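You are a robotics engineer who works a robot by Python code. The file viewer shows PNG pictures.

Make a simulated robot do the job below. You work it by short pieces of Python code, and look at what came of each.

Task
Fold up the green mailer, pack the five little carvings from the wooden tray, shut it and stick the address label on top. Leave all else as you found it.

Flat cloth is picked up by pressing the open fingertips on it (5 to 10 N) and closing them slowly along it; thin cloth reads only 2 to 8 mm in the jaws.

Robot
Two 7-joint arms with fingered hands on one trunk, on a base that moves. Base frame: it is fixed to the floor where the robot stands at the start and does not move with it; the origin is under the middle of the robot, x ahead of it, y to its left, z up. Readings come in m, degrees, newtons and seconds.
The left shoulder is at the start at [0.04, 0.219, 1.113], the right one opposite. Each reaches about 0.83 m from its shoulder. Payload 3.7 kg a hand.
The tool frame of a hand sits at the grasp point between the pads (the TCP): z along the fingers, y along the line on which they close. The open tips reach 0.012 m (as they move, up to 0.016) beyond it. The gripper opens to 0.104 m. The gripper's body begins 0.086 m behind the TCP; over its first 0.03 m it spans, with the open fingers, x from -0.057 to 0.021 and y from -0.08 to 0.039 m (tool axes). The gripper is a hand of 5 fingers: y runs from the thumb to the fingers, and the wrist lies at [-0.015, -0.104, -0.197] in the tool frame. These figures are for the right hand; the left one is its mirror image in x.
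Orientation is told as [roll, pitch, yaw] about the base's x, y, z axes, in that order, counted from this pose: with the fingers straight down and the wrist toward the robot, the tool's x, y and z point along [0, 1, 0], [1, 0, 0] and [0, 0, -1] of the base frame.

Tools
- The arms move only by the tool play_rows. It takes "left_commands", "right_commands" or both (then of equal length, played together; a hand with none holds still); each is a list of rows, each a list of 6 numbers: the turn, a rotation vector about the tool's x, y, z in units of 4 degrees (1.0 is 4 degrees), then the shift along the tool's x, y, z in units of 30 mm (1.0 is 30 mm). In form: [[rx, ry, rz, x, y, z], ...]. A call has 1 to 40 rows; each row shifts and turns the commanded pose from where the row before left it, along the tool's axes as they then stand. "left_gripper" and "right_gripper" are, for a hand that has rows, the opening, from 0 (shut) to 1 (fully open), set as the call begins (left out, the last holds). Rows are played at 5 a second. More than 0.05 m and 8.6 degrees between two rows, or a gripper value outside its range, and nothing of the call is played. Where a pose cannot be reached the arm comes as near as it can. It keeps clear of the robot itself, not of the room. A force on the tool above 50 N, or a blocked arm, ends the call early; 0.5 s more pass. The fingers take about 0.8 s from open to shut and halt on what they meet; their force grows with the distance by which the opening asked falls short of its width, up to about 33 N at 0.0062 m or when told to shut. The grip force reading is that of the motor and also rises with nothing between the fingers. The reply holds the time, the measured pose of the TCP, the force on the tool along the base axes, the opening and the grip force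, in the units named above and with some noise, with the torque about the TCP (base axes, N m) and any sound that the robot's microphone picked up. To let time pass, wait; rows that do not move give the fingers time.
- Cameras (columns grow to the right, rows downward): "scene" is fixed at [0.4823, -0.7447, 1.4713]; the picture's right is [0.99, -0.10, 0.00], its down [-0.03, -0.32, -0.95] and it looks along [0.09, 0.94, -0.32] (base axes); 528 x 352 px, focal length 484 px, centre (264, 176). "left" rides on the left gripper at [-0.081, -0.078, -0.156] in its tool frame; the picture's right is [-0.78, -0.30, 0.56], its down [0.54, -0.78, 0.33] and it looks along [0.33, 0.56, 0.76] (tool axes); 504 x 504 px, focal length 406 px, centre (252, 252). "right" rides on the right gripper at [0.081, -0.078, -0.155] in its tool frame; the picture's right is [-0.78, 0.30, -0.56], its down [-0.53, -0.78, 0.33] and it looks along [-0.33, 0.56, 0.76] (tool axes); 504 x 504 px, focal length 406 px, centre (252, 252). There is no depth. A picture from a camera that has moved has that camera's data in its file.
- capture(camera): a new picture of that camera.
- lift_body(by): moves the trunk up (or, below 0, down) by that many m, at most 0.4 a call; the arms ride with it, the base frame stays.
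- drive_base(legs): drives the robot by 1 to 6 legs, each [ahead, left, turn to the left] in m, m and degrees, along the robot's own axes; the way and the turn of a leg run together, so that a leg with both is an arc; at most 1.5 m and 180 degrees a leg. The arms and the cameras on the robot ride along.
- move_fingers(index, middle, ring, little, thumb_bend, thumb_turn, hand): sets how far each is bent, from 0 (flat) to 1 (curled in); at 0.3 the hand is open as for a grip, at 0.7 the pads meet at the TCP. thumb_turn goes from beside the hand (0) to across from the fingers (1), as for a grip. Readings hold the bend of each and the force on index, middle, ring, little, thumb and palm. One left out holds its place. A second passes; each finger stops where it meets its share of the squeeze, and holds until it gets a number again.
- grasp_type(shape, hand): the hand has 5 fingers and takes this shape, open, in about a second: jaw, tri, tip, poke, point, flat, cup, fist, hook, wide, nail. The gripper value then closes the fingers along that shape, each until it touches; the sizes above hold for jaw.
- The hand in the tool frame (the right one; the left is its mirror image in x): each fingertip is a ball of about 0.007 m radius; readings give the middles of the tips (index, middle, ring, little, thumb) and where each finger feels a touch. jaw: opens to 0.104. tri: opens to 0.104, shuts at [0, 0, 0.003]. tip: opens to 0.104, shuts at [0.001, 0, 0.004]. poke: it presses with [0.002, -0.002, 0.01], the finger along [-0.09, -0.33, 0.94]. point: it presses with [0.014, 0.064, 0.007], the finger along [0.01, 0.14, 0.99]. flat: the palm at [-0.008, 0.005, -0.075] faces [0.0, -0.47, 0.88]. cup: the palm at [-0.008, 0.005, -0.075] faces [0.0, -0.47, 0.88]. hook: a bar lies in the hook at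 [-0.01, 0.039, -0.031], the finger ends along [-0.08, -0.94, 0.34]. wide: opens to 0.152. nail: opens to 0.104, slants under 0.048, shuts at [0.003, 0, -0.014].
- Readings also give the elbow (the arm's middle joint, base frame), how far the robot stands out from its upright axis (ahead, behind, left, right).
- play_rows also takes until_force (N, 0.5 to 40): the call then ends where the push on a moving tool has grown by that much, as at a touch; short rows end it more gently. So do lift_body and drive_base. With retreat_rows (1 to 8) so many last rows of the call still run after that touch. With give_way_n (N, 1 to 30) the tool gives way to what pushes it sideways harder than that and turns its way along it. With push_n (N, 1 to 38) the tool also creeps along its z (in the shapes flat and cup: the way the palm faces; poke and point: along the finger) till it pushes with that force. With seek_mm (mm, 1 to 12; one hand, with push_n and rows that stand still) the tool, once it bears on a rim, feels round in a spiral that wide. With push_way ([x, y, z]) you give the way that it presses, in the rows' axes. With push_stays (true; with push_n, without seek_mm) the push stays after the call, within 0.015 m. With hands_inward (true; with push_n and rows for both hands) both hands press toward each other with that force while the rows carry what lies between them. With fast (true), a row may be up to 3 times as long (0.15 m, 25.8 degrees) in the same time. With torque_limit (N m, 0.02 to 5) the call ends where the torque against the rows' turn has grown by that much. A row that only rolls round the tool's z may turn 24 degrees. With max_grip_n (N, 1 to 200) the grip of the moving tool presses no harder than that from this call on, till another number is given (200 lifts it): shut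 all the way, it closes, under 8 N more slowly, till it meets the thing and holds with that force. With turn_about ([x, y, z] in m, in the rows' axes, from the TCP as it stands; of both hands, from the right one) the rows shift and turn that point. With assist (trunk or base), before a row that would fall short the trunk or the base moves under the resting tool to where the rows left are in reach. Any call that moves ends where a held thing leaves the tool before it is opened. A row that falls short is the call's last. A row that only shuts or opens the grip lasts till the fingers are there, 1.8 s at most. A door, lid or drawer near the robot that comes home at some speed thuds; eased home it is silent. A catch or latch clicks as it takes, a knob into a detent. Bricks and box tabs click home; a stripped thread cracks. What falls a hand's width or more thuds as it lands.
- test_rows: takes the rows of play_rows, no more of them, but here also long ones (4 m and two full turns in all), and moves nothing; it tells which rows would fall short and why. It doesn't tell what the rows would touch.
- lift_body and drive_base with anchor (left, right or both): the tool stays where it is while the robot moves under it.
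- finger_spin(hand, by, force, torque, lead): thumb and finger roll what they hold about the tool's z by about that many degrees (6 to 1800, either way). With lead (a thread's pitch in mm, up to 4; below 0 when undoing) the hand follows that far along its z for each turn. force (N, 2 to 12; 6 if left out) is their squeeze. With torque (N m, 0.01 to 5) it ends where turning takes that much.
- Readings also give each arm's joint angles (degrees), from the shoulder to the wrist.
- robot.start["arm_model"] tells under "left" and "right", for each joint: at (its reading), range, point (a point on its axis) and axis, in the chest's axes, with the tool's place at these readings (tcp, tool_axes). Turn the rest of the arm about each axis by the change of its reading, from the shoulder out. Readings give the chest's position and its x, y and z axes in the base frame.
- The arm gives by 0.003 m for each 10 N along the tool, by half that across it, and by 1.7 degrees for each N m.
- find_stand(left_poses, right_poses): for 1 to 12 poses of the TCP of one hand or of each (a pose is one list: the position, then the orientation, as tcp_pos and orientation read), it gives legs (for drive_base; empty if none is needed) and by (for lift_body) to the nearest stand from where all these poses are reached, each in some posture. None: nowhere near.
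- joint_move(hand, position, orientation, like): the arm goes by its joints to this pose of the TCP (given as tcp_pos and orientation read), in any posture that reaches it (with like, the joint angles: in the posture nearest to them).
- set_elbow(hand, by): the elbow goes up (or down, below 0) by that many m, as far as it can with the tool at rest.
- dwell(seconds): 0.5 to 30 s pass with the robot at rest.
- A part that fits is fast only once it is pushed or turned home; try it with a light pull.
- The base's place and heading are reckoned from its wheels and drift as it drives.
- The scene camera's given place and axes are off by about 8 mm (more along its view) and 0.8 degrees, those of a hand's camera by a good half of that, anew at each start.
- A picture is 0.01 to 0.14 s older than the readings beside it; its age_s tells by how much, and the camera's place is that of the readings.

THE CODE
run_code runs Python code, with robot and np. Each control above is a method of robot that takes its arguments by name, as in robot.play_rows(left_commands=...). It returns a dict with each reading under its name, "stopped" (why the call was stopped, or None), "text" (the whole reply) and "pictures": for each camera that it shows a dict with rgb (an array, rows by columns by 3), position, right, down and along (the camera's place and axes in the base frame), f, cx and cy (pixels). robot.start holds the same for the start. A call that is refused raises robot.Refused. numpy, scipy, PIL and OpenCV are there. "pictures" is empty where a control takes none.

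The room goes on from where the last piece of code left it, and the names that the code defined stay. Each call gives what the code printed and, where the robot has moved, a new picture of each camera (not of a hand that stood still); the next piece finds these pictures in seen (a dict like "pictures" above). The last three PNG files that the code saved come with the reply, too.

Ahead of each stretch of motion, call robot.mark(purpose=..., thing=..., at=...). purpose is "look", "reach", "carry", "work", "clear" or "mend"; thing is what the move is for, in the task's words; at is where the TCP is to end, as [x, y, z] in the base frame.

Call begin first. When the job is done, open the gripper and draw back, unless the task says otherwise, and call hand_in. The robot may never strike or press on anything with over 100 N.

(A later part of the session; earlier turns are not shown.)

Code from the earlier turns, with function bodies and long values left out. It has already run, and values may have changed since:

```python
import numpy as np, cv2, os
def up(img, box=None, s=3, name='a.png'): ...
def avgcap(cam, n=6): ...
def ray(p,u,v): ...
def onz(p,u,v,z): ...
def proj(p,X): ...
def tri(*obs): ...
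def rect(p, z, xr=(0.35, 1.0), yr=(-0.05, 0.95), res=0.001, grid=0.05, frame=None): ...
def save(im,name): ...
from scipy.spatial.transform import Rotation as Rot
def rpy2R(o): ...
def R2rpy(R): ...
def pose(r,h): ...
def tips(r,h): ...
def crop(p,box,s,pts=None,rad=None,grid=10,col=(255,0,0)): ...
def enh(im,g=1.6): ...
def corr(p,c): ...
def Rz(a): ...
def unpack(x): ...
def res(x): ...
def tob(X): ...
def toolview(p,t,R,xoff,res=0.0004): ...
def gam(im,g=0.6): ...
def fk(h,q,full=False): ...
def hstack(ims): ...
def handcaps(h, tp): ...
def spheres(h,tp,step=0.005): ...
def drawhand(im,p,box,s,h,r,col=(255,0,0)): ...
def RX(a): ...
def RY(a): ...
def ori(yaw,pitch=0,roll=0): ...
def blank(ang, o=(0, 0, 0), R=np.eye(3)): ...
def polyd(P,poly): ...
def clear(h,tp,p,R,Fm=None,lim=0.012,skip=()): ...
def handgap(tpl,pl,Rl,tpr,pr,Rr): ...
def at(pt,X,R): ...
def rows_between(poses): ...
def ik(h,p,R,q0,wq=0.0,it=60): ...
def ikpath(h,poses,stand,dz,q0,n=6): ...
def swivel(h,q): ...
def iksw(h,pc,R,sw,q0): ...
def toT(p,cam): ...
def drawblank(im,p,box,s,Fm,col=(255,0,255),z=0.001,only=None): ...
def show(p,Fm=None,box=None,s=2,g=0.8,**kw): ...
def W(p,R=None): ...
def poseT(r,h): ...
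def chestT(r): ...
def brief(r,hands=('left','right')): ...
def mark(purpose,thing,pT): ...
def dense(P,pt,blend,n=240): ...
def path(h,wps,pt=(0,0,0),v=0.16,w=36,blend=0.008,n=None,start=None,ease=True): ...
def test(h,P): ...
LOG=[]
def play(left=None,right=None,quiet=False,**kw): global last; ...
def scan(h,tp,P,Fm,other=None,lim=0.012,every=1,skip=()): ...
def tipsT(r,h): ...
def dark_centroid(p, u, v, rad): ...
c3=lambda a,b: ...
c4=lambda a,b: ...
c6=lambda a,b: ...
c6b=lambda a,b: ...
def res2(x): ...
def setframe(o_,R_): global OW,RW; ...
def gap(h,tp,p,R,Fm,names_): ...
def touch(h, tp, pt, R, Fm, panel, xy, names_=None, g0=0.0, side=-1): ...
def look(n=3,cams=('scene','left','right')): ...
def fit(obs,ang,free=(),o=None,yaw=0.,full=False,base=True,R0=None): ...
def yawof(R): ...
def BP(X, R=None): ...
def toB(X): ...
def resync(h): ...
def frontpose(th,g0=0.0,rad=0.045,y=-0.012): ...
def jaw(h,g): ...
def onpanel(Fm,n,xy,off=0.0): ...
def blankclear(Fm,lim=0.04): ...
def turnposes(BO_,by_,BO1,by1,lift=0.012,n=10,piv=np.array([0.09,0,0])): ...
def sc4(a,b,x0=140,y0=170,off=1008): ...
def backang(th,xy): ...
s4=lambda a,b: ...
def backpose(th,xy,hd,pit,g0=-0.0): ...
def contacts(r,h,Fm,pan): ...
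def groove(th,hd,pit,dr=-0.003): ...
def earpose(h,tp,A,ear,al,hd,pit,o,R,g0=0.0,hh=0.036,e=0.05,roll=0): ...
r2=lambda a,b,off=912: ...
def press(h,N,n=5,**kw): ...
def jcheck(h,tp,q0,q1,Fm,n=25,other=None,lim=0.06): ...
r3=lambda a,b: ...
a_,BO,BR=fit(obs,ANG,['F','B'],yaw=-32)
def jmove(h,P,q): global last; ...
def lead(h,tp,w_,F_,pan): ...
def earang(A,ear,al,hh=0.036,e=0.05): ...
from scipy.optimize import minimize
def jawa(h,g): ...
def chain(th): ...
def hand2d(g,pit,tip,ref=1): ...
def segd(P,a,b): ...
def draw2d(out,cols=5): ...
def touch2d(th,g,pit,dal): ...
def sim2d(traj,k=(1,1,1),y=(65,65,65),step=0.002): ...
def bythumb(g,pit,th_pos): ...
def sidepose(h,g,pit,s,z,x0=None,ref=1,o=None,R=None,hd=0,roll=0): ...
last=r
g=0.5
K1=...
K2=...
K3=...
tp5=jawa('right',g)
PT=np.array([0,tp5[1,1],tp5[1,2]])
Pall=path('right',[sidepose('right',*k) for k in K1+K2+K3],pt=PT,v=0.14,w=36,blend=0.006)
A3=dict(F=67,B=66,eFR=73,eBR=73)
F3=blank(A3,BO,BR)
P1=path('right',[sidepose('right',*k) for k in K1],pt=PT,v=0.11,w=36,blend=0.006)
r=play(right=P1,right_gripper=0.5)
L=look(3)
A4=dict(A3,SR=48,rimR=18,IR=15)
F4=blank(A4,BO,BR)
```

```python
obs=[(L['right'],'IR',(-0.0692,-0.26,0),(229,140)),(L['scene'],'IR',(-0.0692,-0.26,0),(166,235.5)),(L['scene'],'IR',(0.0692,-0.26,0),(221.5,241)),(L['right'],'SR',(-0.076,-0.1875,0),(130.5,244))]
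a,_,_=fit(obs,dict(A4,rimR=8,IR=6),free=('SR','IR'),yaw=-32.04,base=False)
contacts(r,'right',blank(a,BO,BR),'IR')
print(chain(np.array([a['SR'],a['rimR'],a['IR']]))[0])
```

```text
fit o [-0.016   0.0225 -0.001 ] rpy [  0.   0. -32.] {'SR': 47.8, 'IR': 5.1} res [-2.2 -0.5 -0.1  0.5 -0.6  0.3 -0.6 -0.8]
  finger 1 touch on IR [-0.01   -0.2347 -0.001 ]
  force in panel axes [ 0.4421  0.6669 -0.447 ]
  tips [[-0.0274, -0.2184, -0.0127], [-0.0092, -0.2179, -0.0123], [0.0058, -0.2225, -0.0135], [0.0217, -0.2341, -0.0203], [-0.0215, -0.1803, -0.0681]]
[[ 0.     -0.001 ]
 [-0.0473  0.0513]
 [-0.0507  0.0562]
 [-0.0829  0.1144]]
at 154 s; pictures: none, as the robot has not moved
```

```python
pl,Rl=poseT(last,'left'); tipL=np.array(last['left_fingertips'])[1]
Rl2=Rl@Rot.from_rotvec(Rl.T@(BR@[0,1,0])*np.radians(12)).as_matrix()
rv=np.degrees(Rot.from_matrix(Rl.T@Rl2).as_rotvec())/4
rows=[list(map(float,rv*f))+[0,0,0] for f in (0.2,0.3,0.3,0.2)]
print(np.round(R2rpy(Rl2),1),rows[0])
mark('work','front wall of the green mailer',at(tipL,pl+Rl@tipL,Rl2)[0])
r=robot.play_rows(left_commands=rows,turn_about=[float(v) for v in tipL],push_n=18,push_stays=True); last=r; brief(r)
r=robot.move_fingers(thumb_bend=0.57,hand='left'); last=r; brief(r); print(toB(tipsT(r,'left')),r['left_bend'])
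L=look(3)
A4.update(SR=47.8,rimR=8,IR=5.1,F=80); F4=blank(A4,BO,BR)
save(show(L['scene'],F4,(130,170,290,310),8),'/tmp/a.png')
save(hstack([show(L['left'],F4,None,2)[:,:1000],show(L['right'],F4,(0,100,248,352),4)[:,:990]]),'/tmp/b.png')
```

```text
[  0.   11.3 -33. ] [0.5999196466660625, -0.00961824134489872, 0.0019766075731090494, 0, 0, 0]
t 155.4 stopped: None
  left T [-0.0533  0.0932  0.023 ] [  0.2  10.4 -33.1] F [-0.5 -1.1 24.4] w 0.1032 gf 0.1 ff [0.0, 24.2, 0.0, 0.1, 0.4, 0.0] q [52, 45, -56, 88, 64, -67, 1] elb [-0.35  0.29  0.23]
  right T [-0.1459 -0.1425  0.0432] [ -0.2 -64.2  57.9] F [-0.6 -0.5 -0.2] w 0.052 gf 0.1 ff [0.0, 1.3, 0.0, 0.0, 0.0, 0.0] q [1, 18, -23, 95, 127, -36, -107] elb [-0.52 -0.45  0.06]
  > left_touch: [-, [0.0089, 0.0588, 0.0124], -, -, [-0.0036, -0.0378, -0.0347]]
  > right_touch: [-, [-0.0105, 0.0527, -0.0026], -, -, -]
  > left joints allow a turn about the tool's z of: [80.0, -150.0]
t 156.7 stopped: None
  left T [-0.0538  0.0933  0.0231] [  0.2  10.2 -33.2] F [-1.  -0.  24.9] w 0.0665 gf 12.9 ff [0.0, 25.2, 0.1, 0.0, 0.2, 0.0] q [52, 45, -56, 88, 64, -67, 1] elb [-0.36  0.29  0.22]
  right T [-0.1459 -0.1425  0.0433] [ -0.2 -64.2  57.9] F [-0.2  0.4 -1. ] w 0.0516 gf 0.0 ff [0.0, 0.8, 0.0, 0.1, 0.1, 0.0] q [1, 18, -23, 95, 127, -36, -107] elb [-0.52 -0.45  0.06]
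  > left_mean force: [-2.06, 0.14, 24.55]
  > left_touch: [-, [0.0089, 0.0598, 0.0123], -, -, -]
  > right_mean force: [-0.24, -0.87, -0.34]
  > right_touch: [-, [-0.0114, 0.0522, -0.0039], -, -, -]
[[-0.0127  0.0324  0.0097]
 [-0.0139  0.0497  0.0089]
 [-0.0111  0.067   0.0134]
 [-0.0097  0.0814  0.032 ]
 [-0.0921  0.0349  0.0254]] [0.3, 0.31, 0.3, 0.31, 0.56, 0.97]
at 157 s; pictures: scene, left, a.png, b.png
```

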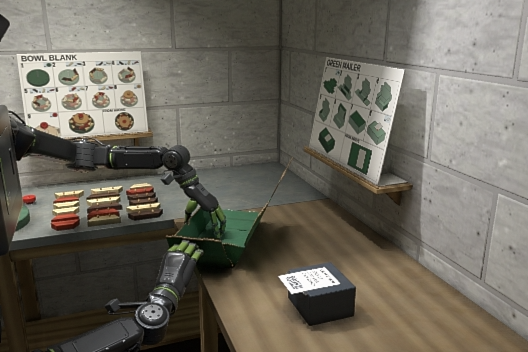

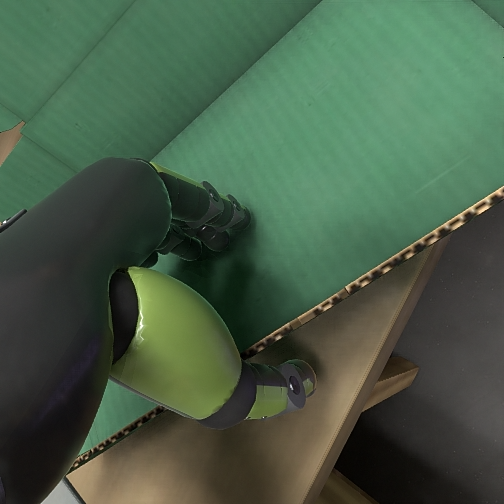

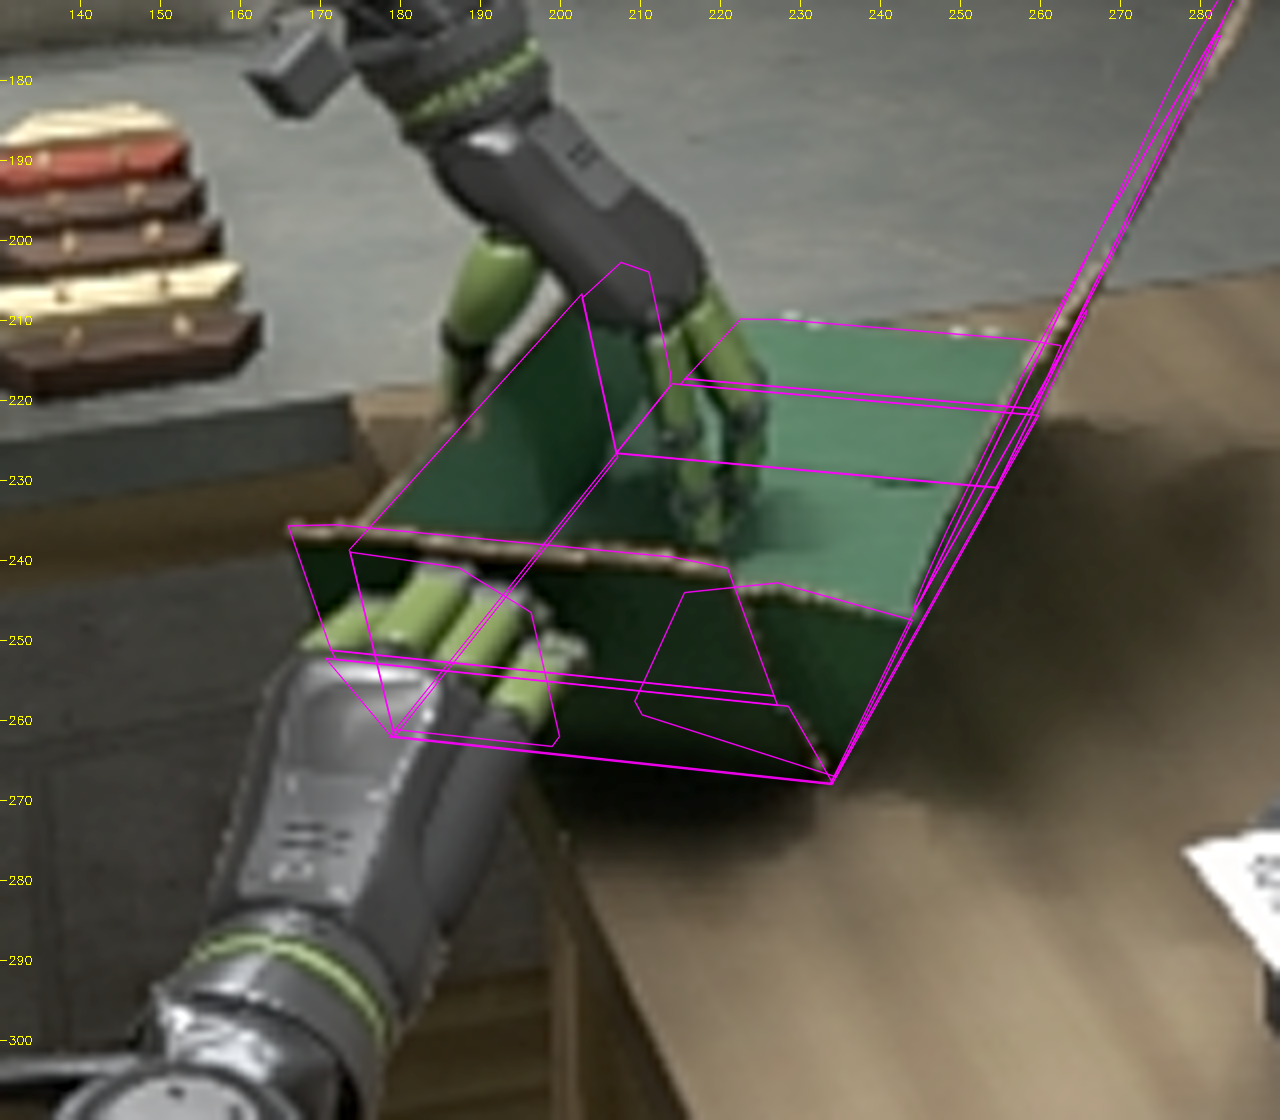

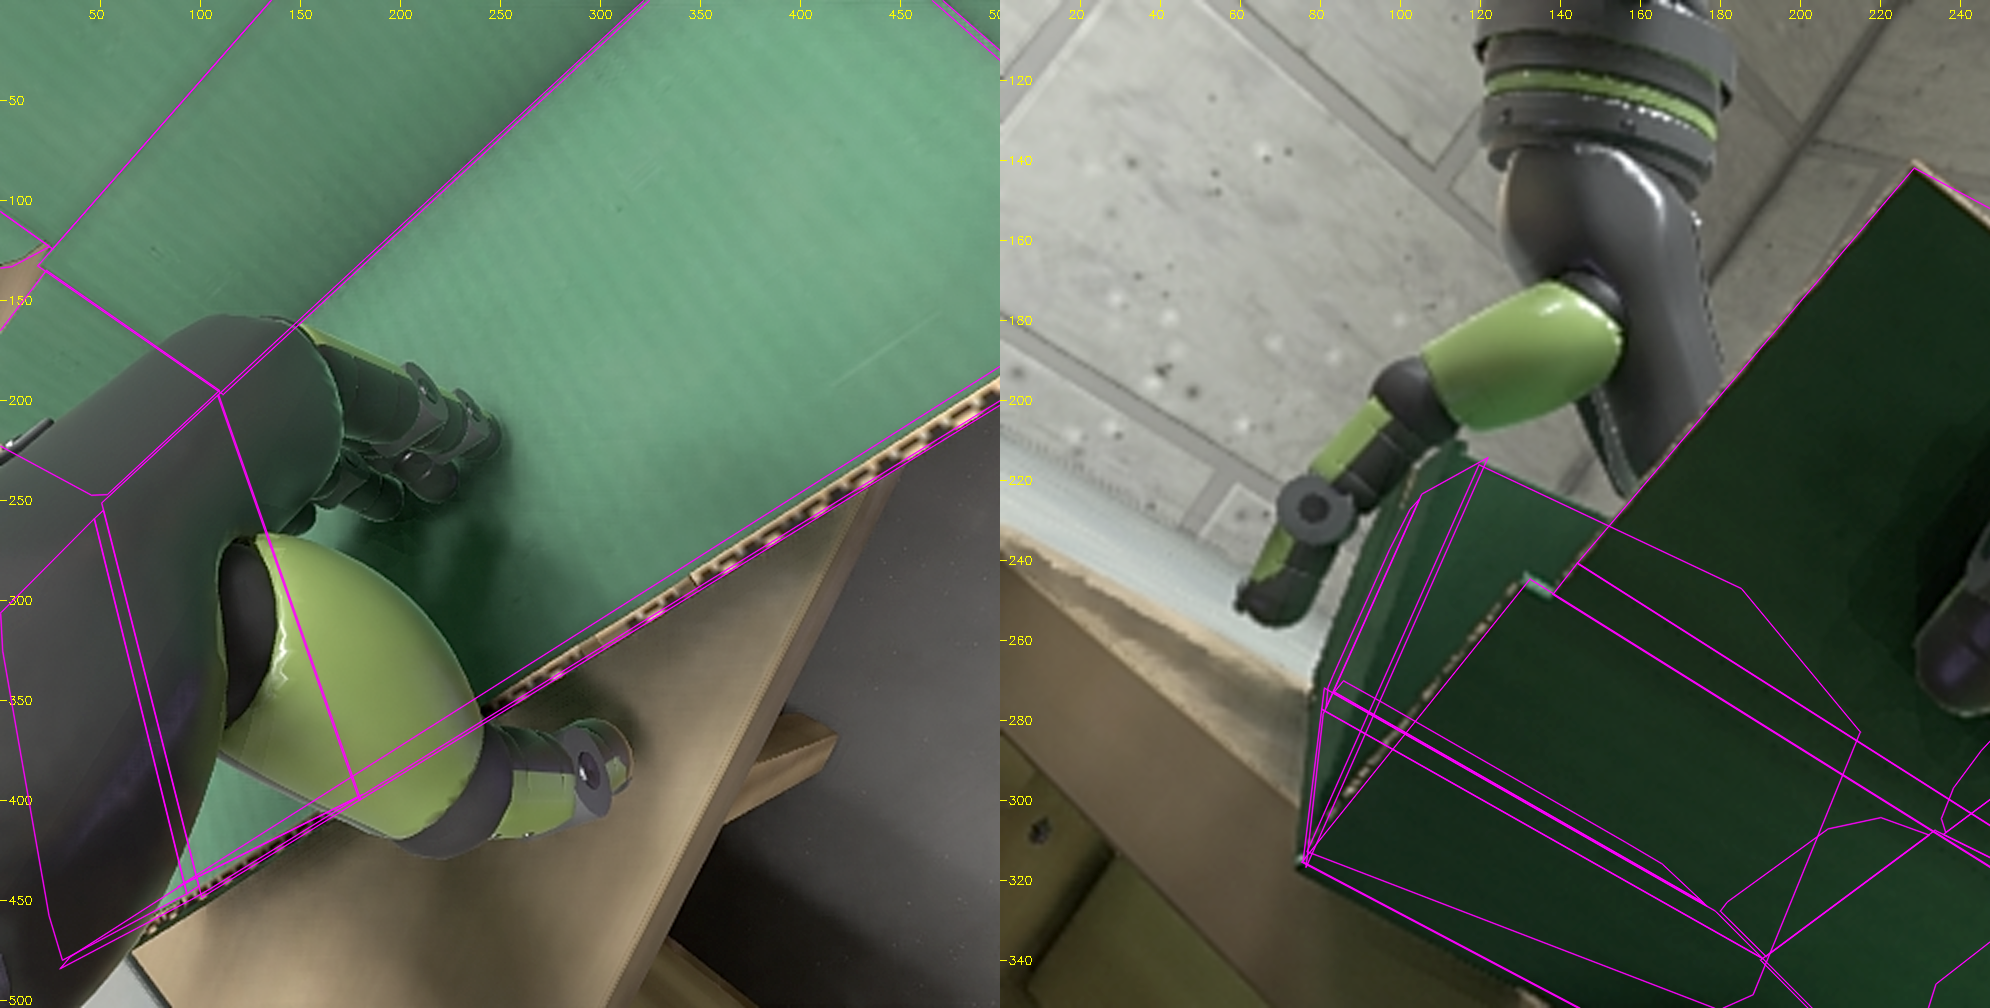

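```python
r=robot.move_fingers(thumb_bend=0.625,hand='left'); last=r; brief(r,('left',)); print(toB(tipsT(r,'left'))[[1,4]],r['left_bend'])
L=look(3)
A4.update(F=88); F4=blank(A4,BO,BR)
save(hstack([show(L['left'],F4,None,2)[:,:1000],show(L['right'],F4,(0,100,248,352),4)[:,:990]]),'/tmp/b.png')
```

```text
t 158.3 stopped: None
  left T [-0.0553  0.093   0.0225] [  0.2  10.2 -33.1] F [-1.5  0.6 25.6] w 0.0695 gf 12.4 ff [0.0, 25.1, 0.1, 0.0, 0.2, 0.1] q [52, 45, -56, 88, 63, -67, 1] elb [-0.36  0.29  0.22]
  > left_mean force: [-3.11, 0.1, 25.36]
  > left_touch: [-, [0.008, 0.0602, 0.0123], -, -, -]
  > right_mean force: [-0.21, -1.07, -0.51]
  > right_touch: [-, [-0.0118, 0.0514, -0.0024], -, -, -]
[[-0.014   0.0497  0.0081]
 [-0.0964  0.0372  0.0229]] [0.3, 0.31, 0.3, 0.31, 0.59, 0.99]
at 158 s; pictures: scene, b.png
```

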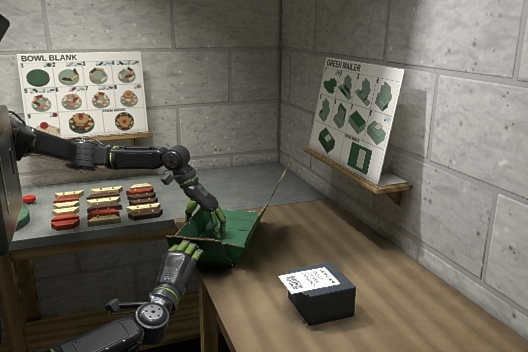

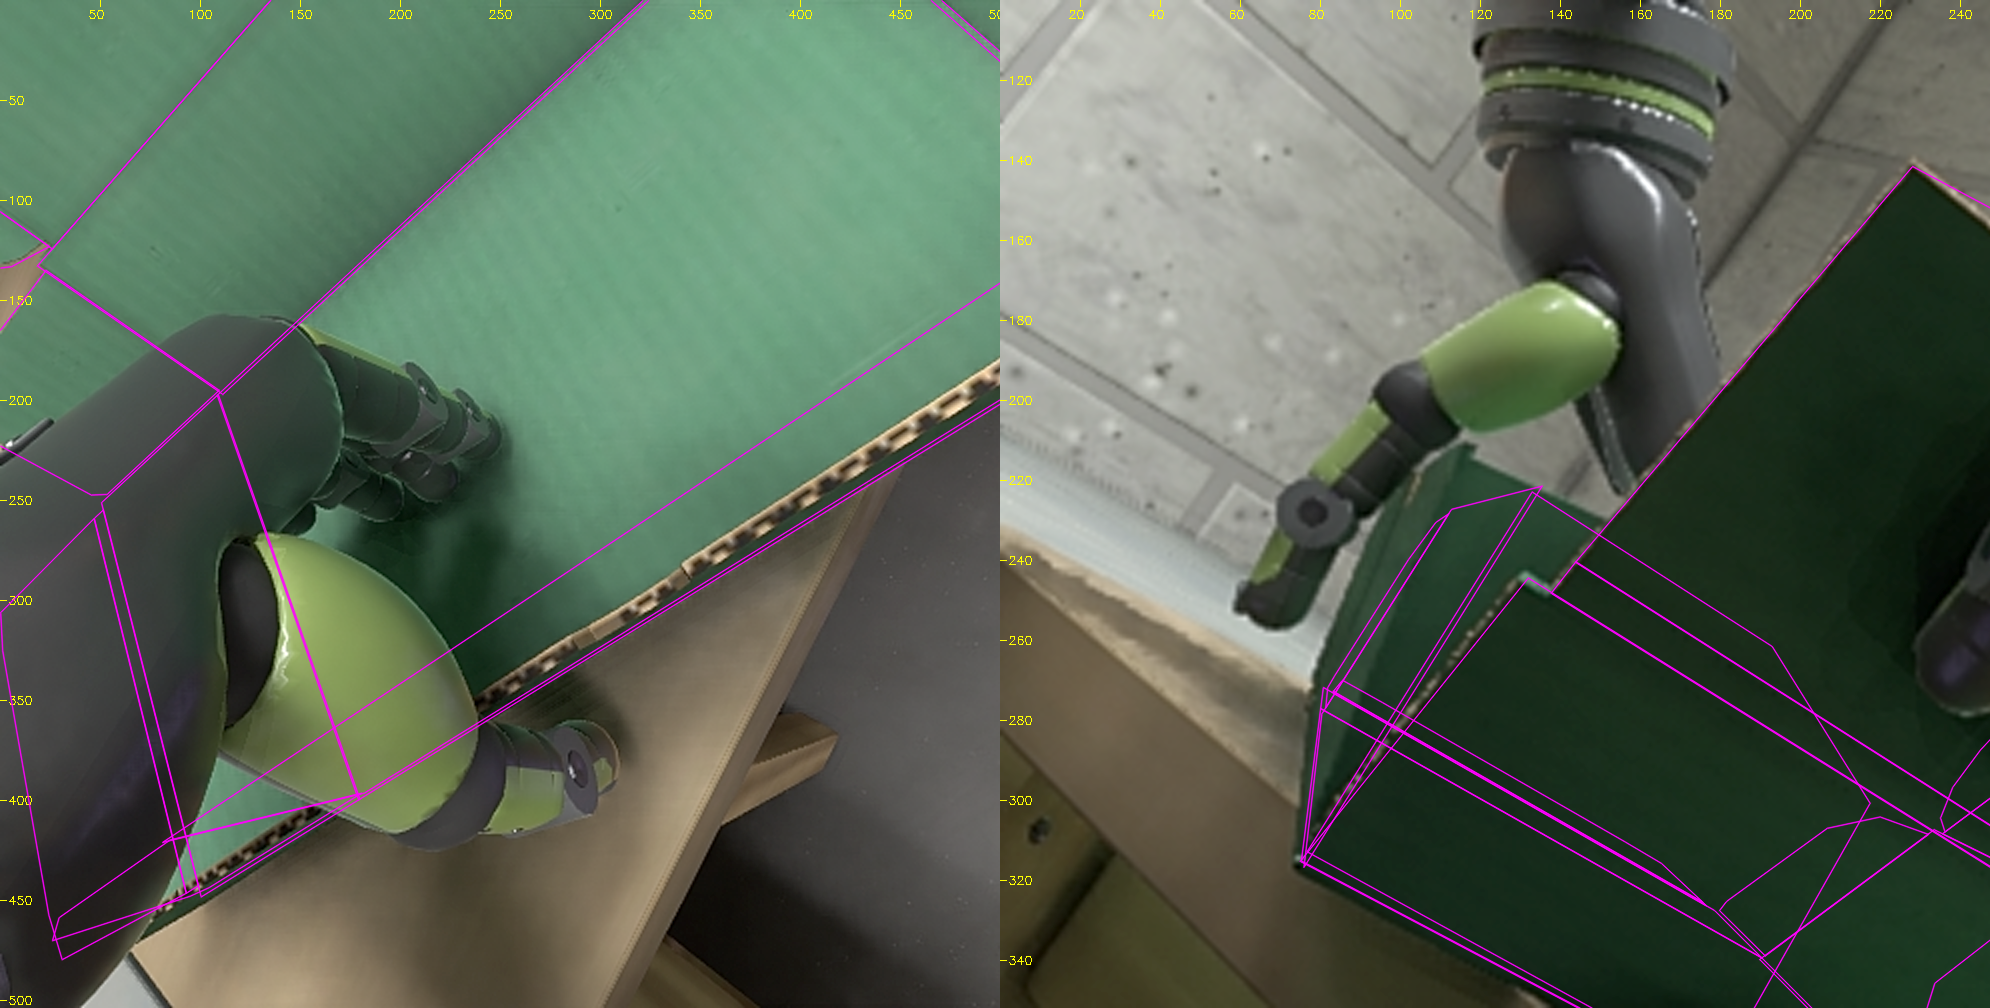

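```python
pl,Rl=poseT(last,'left'); tipL=np.array(last['left_fingertips'])[1]
Rl2=Rl@Rot.from_rotvec(Rl.T@(BR@[0,1,0])*np.radians(12)).as_matrix()
rv=np.degrees(Rot.from_matrix(Rl.T@Rl2).as_rotvec())/4
rows=[list(map(float,rv*f))+[0,0,0] for f in (0.2,0.3,0.3,0.2)]
dn=Rl2.T@[0,0,-1]
mark('work','front wall of the green mailer',at(tipL,pl+Rl@tipL,Rl2)[0])
r=robot.play_rows(left_commands=rows,turn_about=[float(v) for v in tipL+Rl.T@[0,0,0.010]],push_n=19,push_stays=True,push_way=[float(v) for v in dn]); last=r; brief(r); print(toB(tipsT(r,'left')),r['left_bend'])
L=look(3)
save(hstack([show(L['left'],F4,None,2)[:,:1000],show(L['right'],F4,(0,100,248,352),4)[:,:990]]),'/tmp/b.png')
```

```text
t 159.7 stopped: None
  left T [-0.051   0.0903  0.0358] [  0.1  21.9 -33.2] F [ 0.2 -0.  24.2] w 0.0606 gf 15.9 ff [0.0, 26.8, 0.0, 0.0, 4.7, 0.0] q [60, 38, -59, 78, 65, -80, 0] elb [-0.32  0.26  0.24]
  right T [-0.1459 -0.1424  0.0432] [ -0.3 -64.3  58.1] F [-0.9 -1.1 -0.1] w 0.052 gf 0.1 ff [0.0, 1.1, 0.0, 0.1, 0.1, 0.0] q [1, 18, -23, 95, 127, -36, -107] elb [-0.52 -0.45  0.06]
  > left_touch: [-, [0.008, 0.0612, 0.0111], -, -, [-0.0052, -0.0113, -0.0002]]
  > right_touch: [-, [-0.0109, 0.053, -0.0033], -, -, -]
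  > left joints allow a turn about the tool's z of: [60.0, -130.0]
[[-0.0126  0.0314  0.0111]
 [-0.0124  0.0486  0.0097]
 [-0.0102  0.0659  0.0145]
 [-0.0051  0.0803  0.0325]
 [-0.0822  0.0339  0.0406]] [0.3, 0.3, 0.3, 0.31, 0.61, 0.98]
at 160 s; pictures: scene, left, b.png
```

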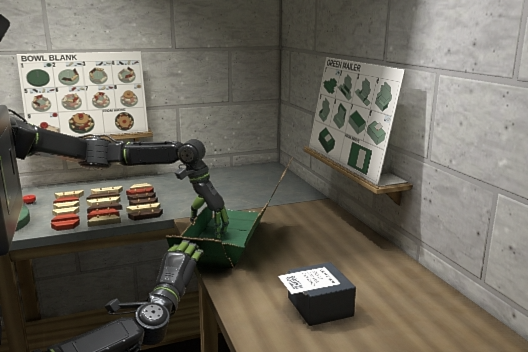

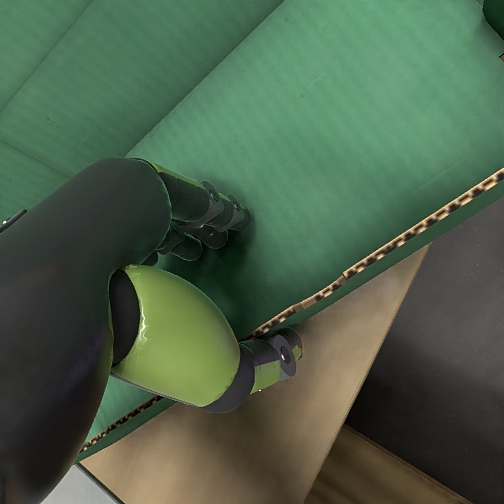

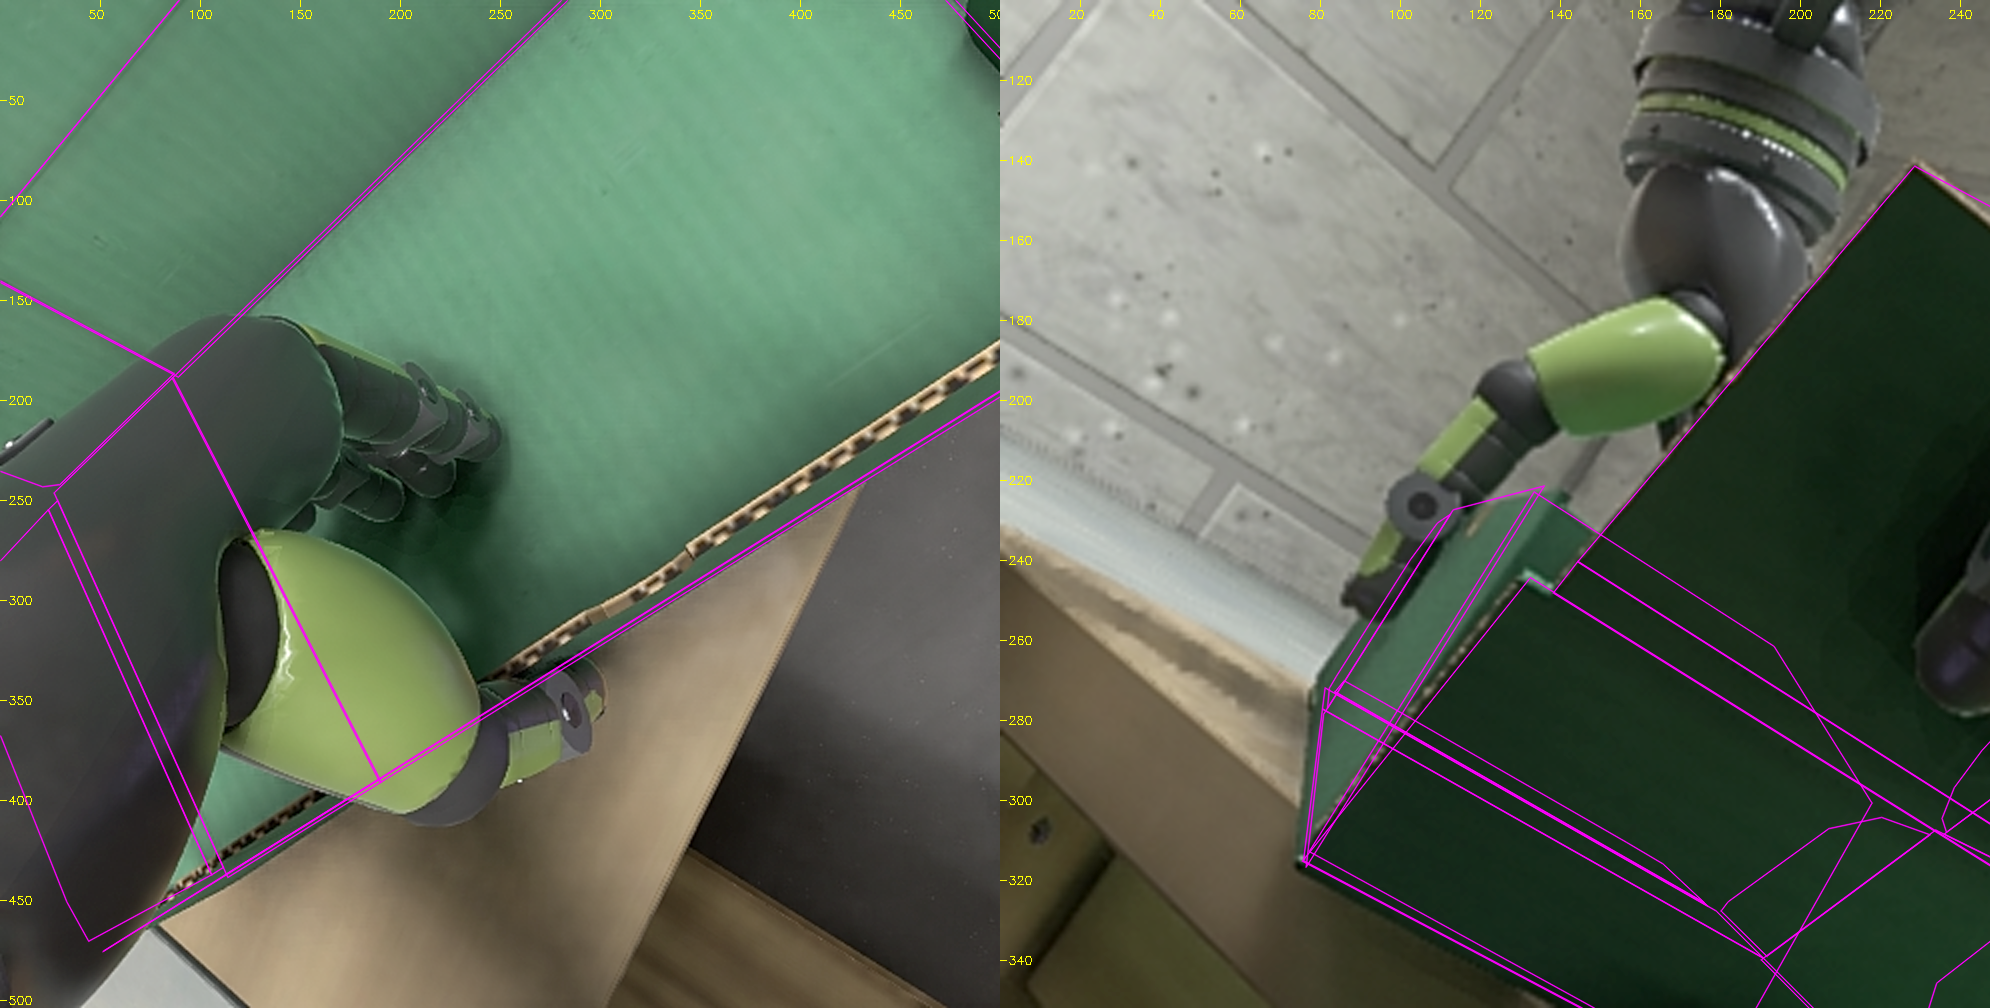

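```python
for ang in (88,90,92,94):
    F_=blank(dict(A4,F=ang),BO,BR); a_=proj(L['left'],onpanel(F_,'F',(-0.144,-0.03))); b_=proj(L['left'],onpanel(F_,'F',(-0.144,0.02)))
    print(ang,'v at u=450:',np.round(a_[1]+(450-a_[0])*(b_[1]-a_[1])/(b_[0]-a_[0]),1),proj(L['right'],onpanel(F_,'F',(-0.144,-0.1155))).round(1))
print(L['left']['rgb'][195:225,450].tolist())
r=robot.capture(camera='left'); 
def sim2d(traj,k=(1,1,1),y=(65,65,65),step=0.0025,th0=(0,0,0),stop=91):
    th=np.array(th0,float); rest=np.zeros(3); k=np.array(k,float); y=np.array(y,float); out=[]
    traj=np.array(traj,float)
    for i in range(len(traj)-1):
        sub=int(np.linalg.norm(traj[i+1,2:]-traj[i,2:])/step)+2
        for s in np.linspace(0,1,sub+1)[1:]:
            g,pit,a,b=traj[i]+(traj[i+1]-traj[i])*s; P,r,nm,tp=hand2d(g,pit,np.array([a,b])); m=np.isin(nm,['middle','thumb','index'])
            Pm,rm=P[m],r[m]+0.001*(nm[m]=='middle')
            def E(x):
                V,d=chain(x); e=np.abs(x-rest); en=(k*np.where(e<y,0.5*e*e,y*e-0.5*y*y)).sum()+50*(np.maximum(x[1:]-140,0)**2).sum()+200*(np.maximum(x[0]-stop,0))**2+0.3*((x-th)**2).sum()*0.2
                for j in range(3): en+=(np.maximum(rm+0.001-segd(Pm,V[j],V[j+1])[0],0)**2).sum()*1e9
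                return en
            for it in range(3): th=minimize(E,th,method='L-BFGS-B',bounds=[(t_-1.2,t_+1.2) for t_ in th],options={'maxiter':15}).x
            rest=np.clip(rest,th-y,th+y)
        V,d=chain(th); cs=[]
        for j in (0,2):
            dd,t=segd(Pm,V[j],V[j+1]); dd=dd-rm-0.001; ii=dd.argmin(); cs.append('%s %.0f@%.0f'%(nm[m][ii][:2],dd[ii]*1000,t[ii]*1000))
        out.append((traj[i+1],th.copy(),cs))
    return out
g=0.5
K2=[(g,-64,-0.045,0.094),(g,-64,-0.015,0.110),(g,-62,0.012,0.113),(g,-56,0.031,0.105),bythumb(g,-44,(-0.0085,0.047)),bythumb(g,-30,(-0.0085,0.046)),bythumb(g,-16,(-0.0095,0.044))]
print(np.round(K2,3))
o=sim2d([K1[-1]]+K2+K3[:3],k=(1,2.3,2.3),th0=(48,8,6)); save(draw2d(o),'/tmp/a.png')
```

```text
88 v at u=450: 230.5 [134.6 220.7]
90 v at u=450: 221.4 [137.9 222.7]
92 v at u=450: 212.2 [141.1 224.9]
94 v at u=450: 203.1 [144.2 227.1]
[[54, 86, 65], [54, 85, 64], [52, 83, 62], [54, 84, 64], [57, 85, 64], [52, 70, 47], [68, 70, 41], [199, 182, 147], [212, 185, 145], [160, 130, 95], [112, 88, 59], [62, 45, 25], [52, 41, 26], [67, 58, 46], [69, 60, 48], [58, 48, 35], [43, 32, 17], [61, 55, 37], [75, 79, 59], [57, 72, 51], [52, 75, 54], [50, 75, 55], [49, 75, 55], [49, 75, 55], [47, 73, 53], [48, 74, 54], [50, 77, 56], [48, 75, 54], [49, 75, 55], [48, 74, 54]]
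[[  0.5   -64.     -0.045   0.094]
 [  0.5   -64.     -0.015   0.11 ]
 [  0.5   -62.      0.012   0.113]
 [  0.5   -56.      0.031   0.105]
 [  0.5   -44.      0.041   0.092]
 [  0.5   -30.      0.05    0.078]
 [  0.5   -16.      0.055   0.061]]
at 160 s; pictures: a.png
```

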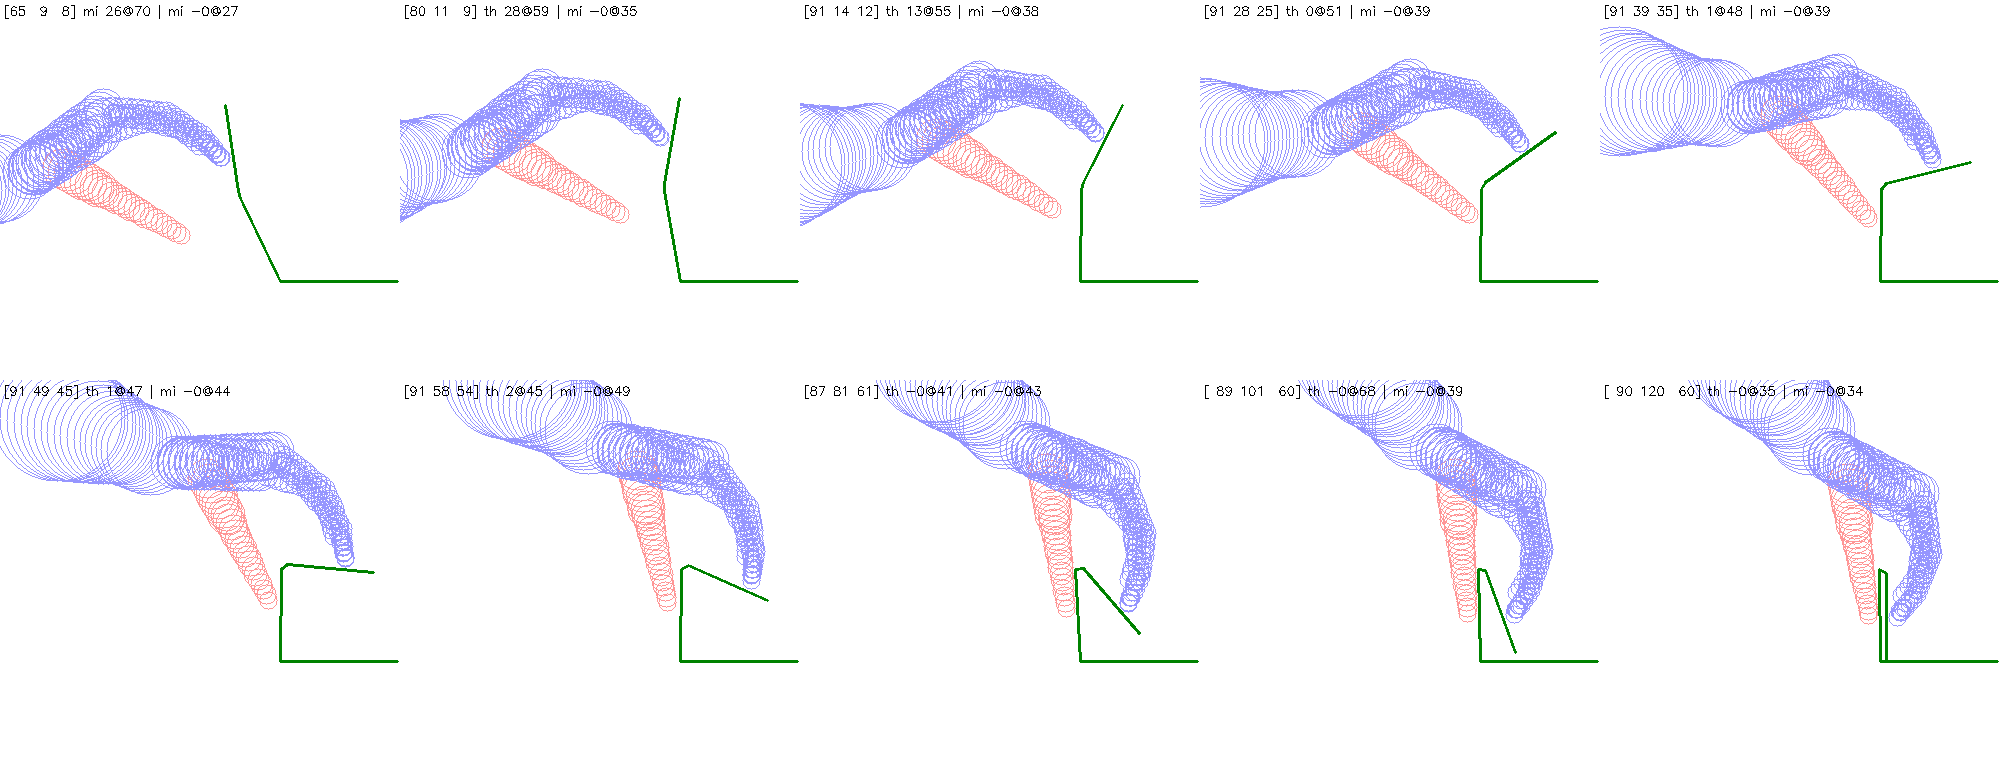

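```python
r=robot.move_fingers(thumb_bend=0.59,hand='left'); last=r; brief(r,('left',)); print(toB(tipsT(r,'left'))[[1,4]],r['left_bend'])
L=look(3,('left','right'))
def frontang(p,u=450):
    col=p['rgb'][:,u].astype(int); m=np.where((col[:,0]>col[:,1]-3)&(col[:,0]>col[:,2]+8))[0]
    vs=[]
    for ang in (75,100):
        F_=blank(dict(A4,F=ang),BO,BR); a_=proj(p,onpanel(F_,'F',(-0.144,-0.03))); b_=proj(p,onpanel(F_,'F',(-0.144,0.02))); vs.append(a_[1]+(u-a_[0])*(b_[1]-a_[1])/(b_[0]-a_[0]))
    m=m[(m>vs[1])&(m<vs[0])]; m=m[m<m[0]+13]; v=(m[0]+m[-1]+1)/2
    return 75+25*(v-vs[0])/(vs[1]-vs[0])
print(frontang(L['left']))
```

```text
t 160.9 stopped: None
  left T [-0.0523  0.0924  0.0337] [ -0.1  22.7 -33.2] F [-0.1  0.1 22.6] w 0.0593 gf 13.3 ff [0.0, 20.6, 0.1, 0.0, 6.3, 0.0] q [60, 38, -60, 78, 65, -81, 0] elb [-0.32  0.26  0.24]
  > left_mean force: [2.48, -0.38, 22.51]
  > left_touch: [-, [0.0094, 0.063, 0.0089], -, -, [-0.0065, -0.0101, 0.0013]]
  > right_mean force: [-0.21, -0.84, -0.59]
  > right_touch: [-, [-0.0111, 0.0535, -0.0024], -, -, -]
[[-0.0114  0.05    0.0081]
 [-0.0829  0.0344  0.0365]] [0.3, 0.29, 0.3, 0.31, 0.64, 0.97]
93.15092756072131
at 161 s; pictures: scene
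```

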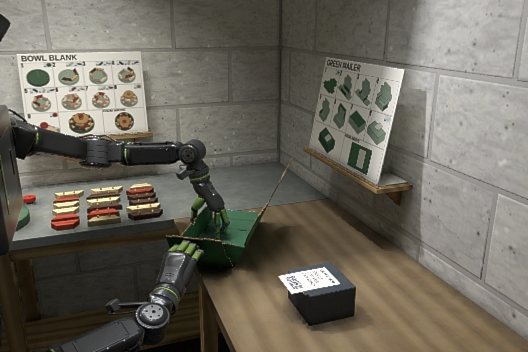

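```python
for i in range(3):
    r=robot.capture(camera='left'); print(r.get('time'),r.get('left_bend'),r.get('left_finger forces'),r.get('left_grip_width'),round(frontang(toT(r['pictures']['left'],'left')),1))
print(r['text'])
print(LOG[-1].keys())
```

```text
None None None None 93.2
None None None None 93.2
None None None None 93.2
taken
dict_keys(['stopped', 'text', 'time', 'left_tcp_pos', 'left_orientation', 'left_force', 'left_still pressing with', 'left_ft_torque', 'left_grip_width', 'left_grasp_force', 'left_shape', 'left_bend', 'left_finger forces', 'left_fingertips', 'left_touch', 'left_joint angles', 'left_elbow', 'right_tcp_pos', 'right_orientation', 'right_force', 'right_ft_torque', 'right_grip_width', 'right_grasp_force', 'right_shape', 'right_bend', 'right_finger forces', 'right_fingertips', 'right_touch', 'right_joint angles', 'right_elbow', "right joints allow a turn about the tool's z of", 'trunk travel left (down, up)', 'robot x, y, heading', 'stands out', 'chest position', 'chest axes', 'pictures'])
at 161 s; pictures: none, as the robot has not moved
```

```python
def pitchL(deg,N=19,fr=(0.3,0.4,0.3)):
    global last
    pl,Rl=poseT(last,'left'); tipL=np.array(last['left_fingertips'])[1]
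    Rl2=Rl@Rot.from_rotvec(Rl.T@(BR@[0,1,0])*np.radians(deg)).as_matrix()
    rv=np.degrees(Rot.from_matrix(Rl.T@Rl2).as_rotvec())/4
    rows=[list(map(float,rv*f))+[0,0,0] for f in fr]
    r=robot.play_rows(left_commands=rows,turn_about=[float(v) for v in tipL+Rl.T@[0,0,0.010]],push_n=N,push_stays=True,push_way=[float(v) for v in Rl2.T@[0,0,-1]]); last=r
    brief(r,('left',)); print(toB(tipsT(r,'left'))[[1,4]],r['left_bend']); return r
r=pitchL(-7)
L=look(3,('left',)); fa=frontang(L['left']); print(fa)
if 85<fa<91.3:
    P2=path('right',[sidepose('right',*k) for k in K2[:4]],pt=PT,v=0.09,w=30,blend=0.006)
    mark('work','right side wall of the green mailer',P2[-1][0])
    r=play(right=P2); brief(r,('left',))
    L=look(3); A4.update(F=fa,SR=91,rimR=28,IR=25,eFR=90,eBR=90); F4=blank(A4,BO,BR)
    save(show(L['scene'],F4,(130,170,290,310),8),'/tmp/a.png')
    save(hstack([show(L['left'],F4,None,2)[:,:1000],show(L['right'],F4,None,2)[:,:990]]),'/tmp/b.png')
```

```text
t 162.0 stopped: None
  left T [-0.0532  0.0922  0.0273] [ -0.   16.6 -33.2] F [ 0.8 -1.  16.1] w 0.0653 gf 9.2 ff [0.0, 17.0, 0.0, 0.0, 1.0, 0.0] q [56, 42, -58, 84, 64, -74, 1] elb [-0.33  0.28  0.23]
  > left_touch: [-, [0.0092, 0.0613, 0.0097], -, -, [-0.0039, -0.0252, -0.034]]
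  > right_touch: [-, [-0.011, 0.0529, -0.0029], -, -, -]
  > left joints allow a turn about the tool's z of: [70.0, -140.0]
[[-0.0114  0.0497  0.0083]
 [-0.0906  0.0349  0.0298]] [0.3, 0.3, 0.3, 0.31, 0.47, 0.98]
86.86588364721023
t 164.3 stopped: None
  right T [-0.0942 -0.0613  0.0832] [ -0.2 -56.2  57.9] F [-1.7 -2.5  1. ] w 0.0521 gf 0.0 ff [0.0, 3.2, 0.1, 0.0, 0.0, 0.0] q [26, 22, -49, 94, 113, -11, -79] elb [-0.4  -0.47  0.1 ]
  > left_touch: [-, [0.0089, 0.0611, 0.0104], -, -, [-0.006, -0.0107, -0.0017]]
  > right_touch: [-, [-0.0076, 0.0313, 0.011], -, -, -]
  > right joints allow a turn about the tool's z of: [110.0, -300.0]
  off plan right [-0.6 -1.2  1.1] 0.3
t 164.3 stopped: None
  left T [-0.0531  0.0923  0.0272] [  0.1  16.4 -33. ] F [ 1.8 -1.5 17.3] w 0.0619 gf 8.9 ff [0.0, 17.9, 0.1, 0.1, 1.1, 0.0] q [56, 42, -57, 84, 64, -74, 0] elb [-0.34  0.28  0.23]
  > left_touch: [-, [0.0089, 0.0611, 0.0104], -, -, [-0.006, -0.0107, -0.0017]]
  > right_touch: [-, [-0.0076, 0.0313, 0.011], -, -, -]
  > right joints allow a turn about the tool's z of: [110.0, -300.0]
at 164 s; pictures: scene, right, left, a.png, b.png
```

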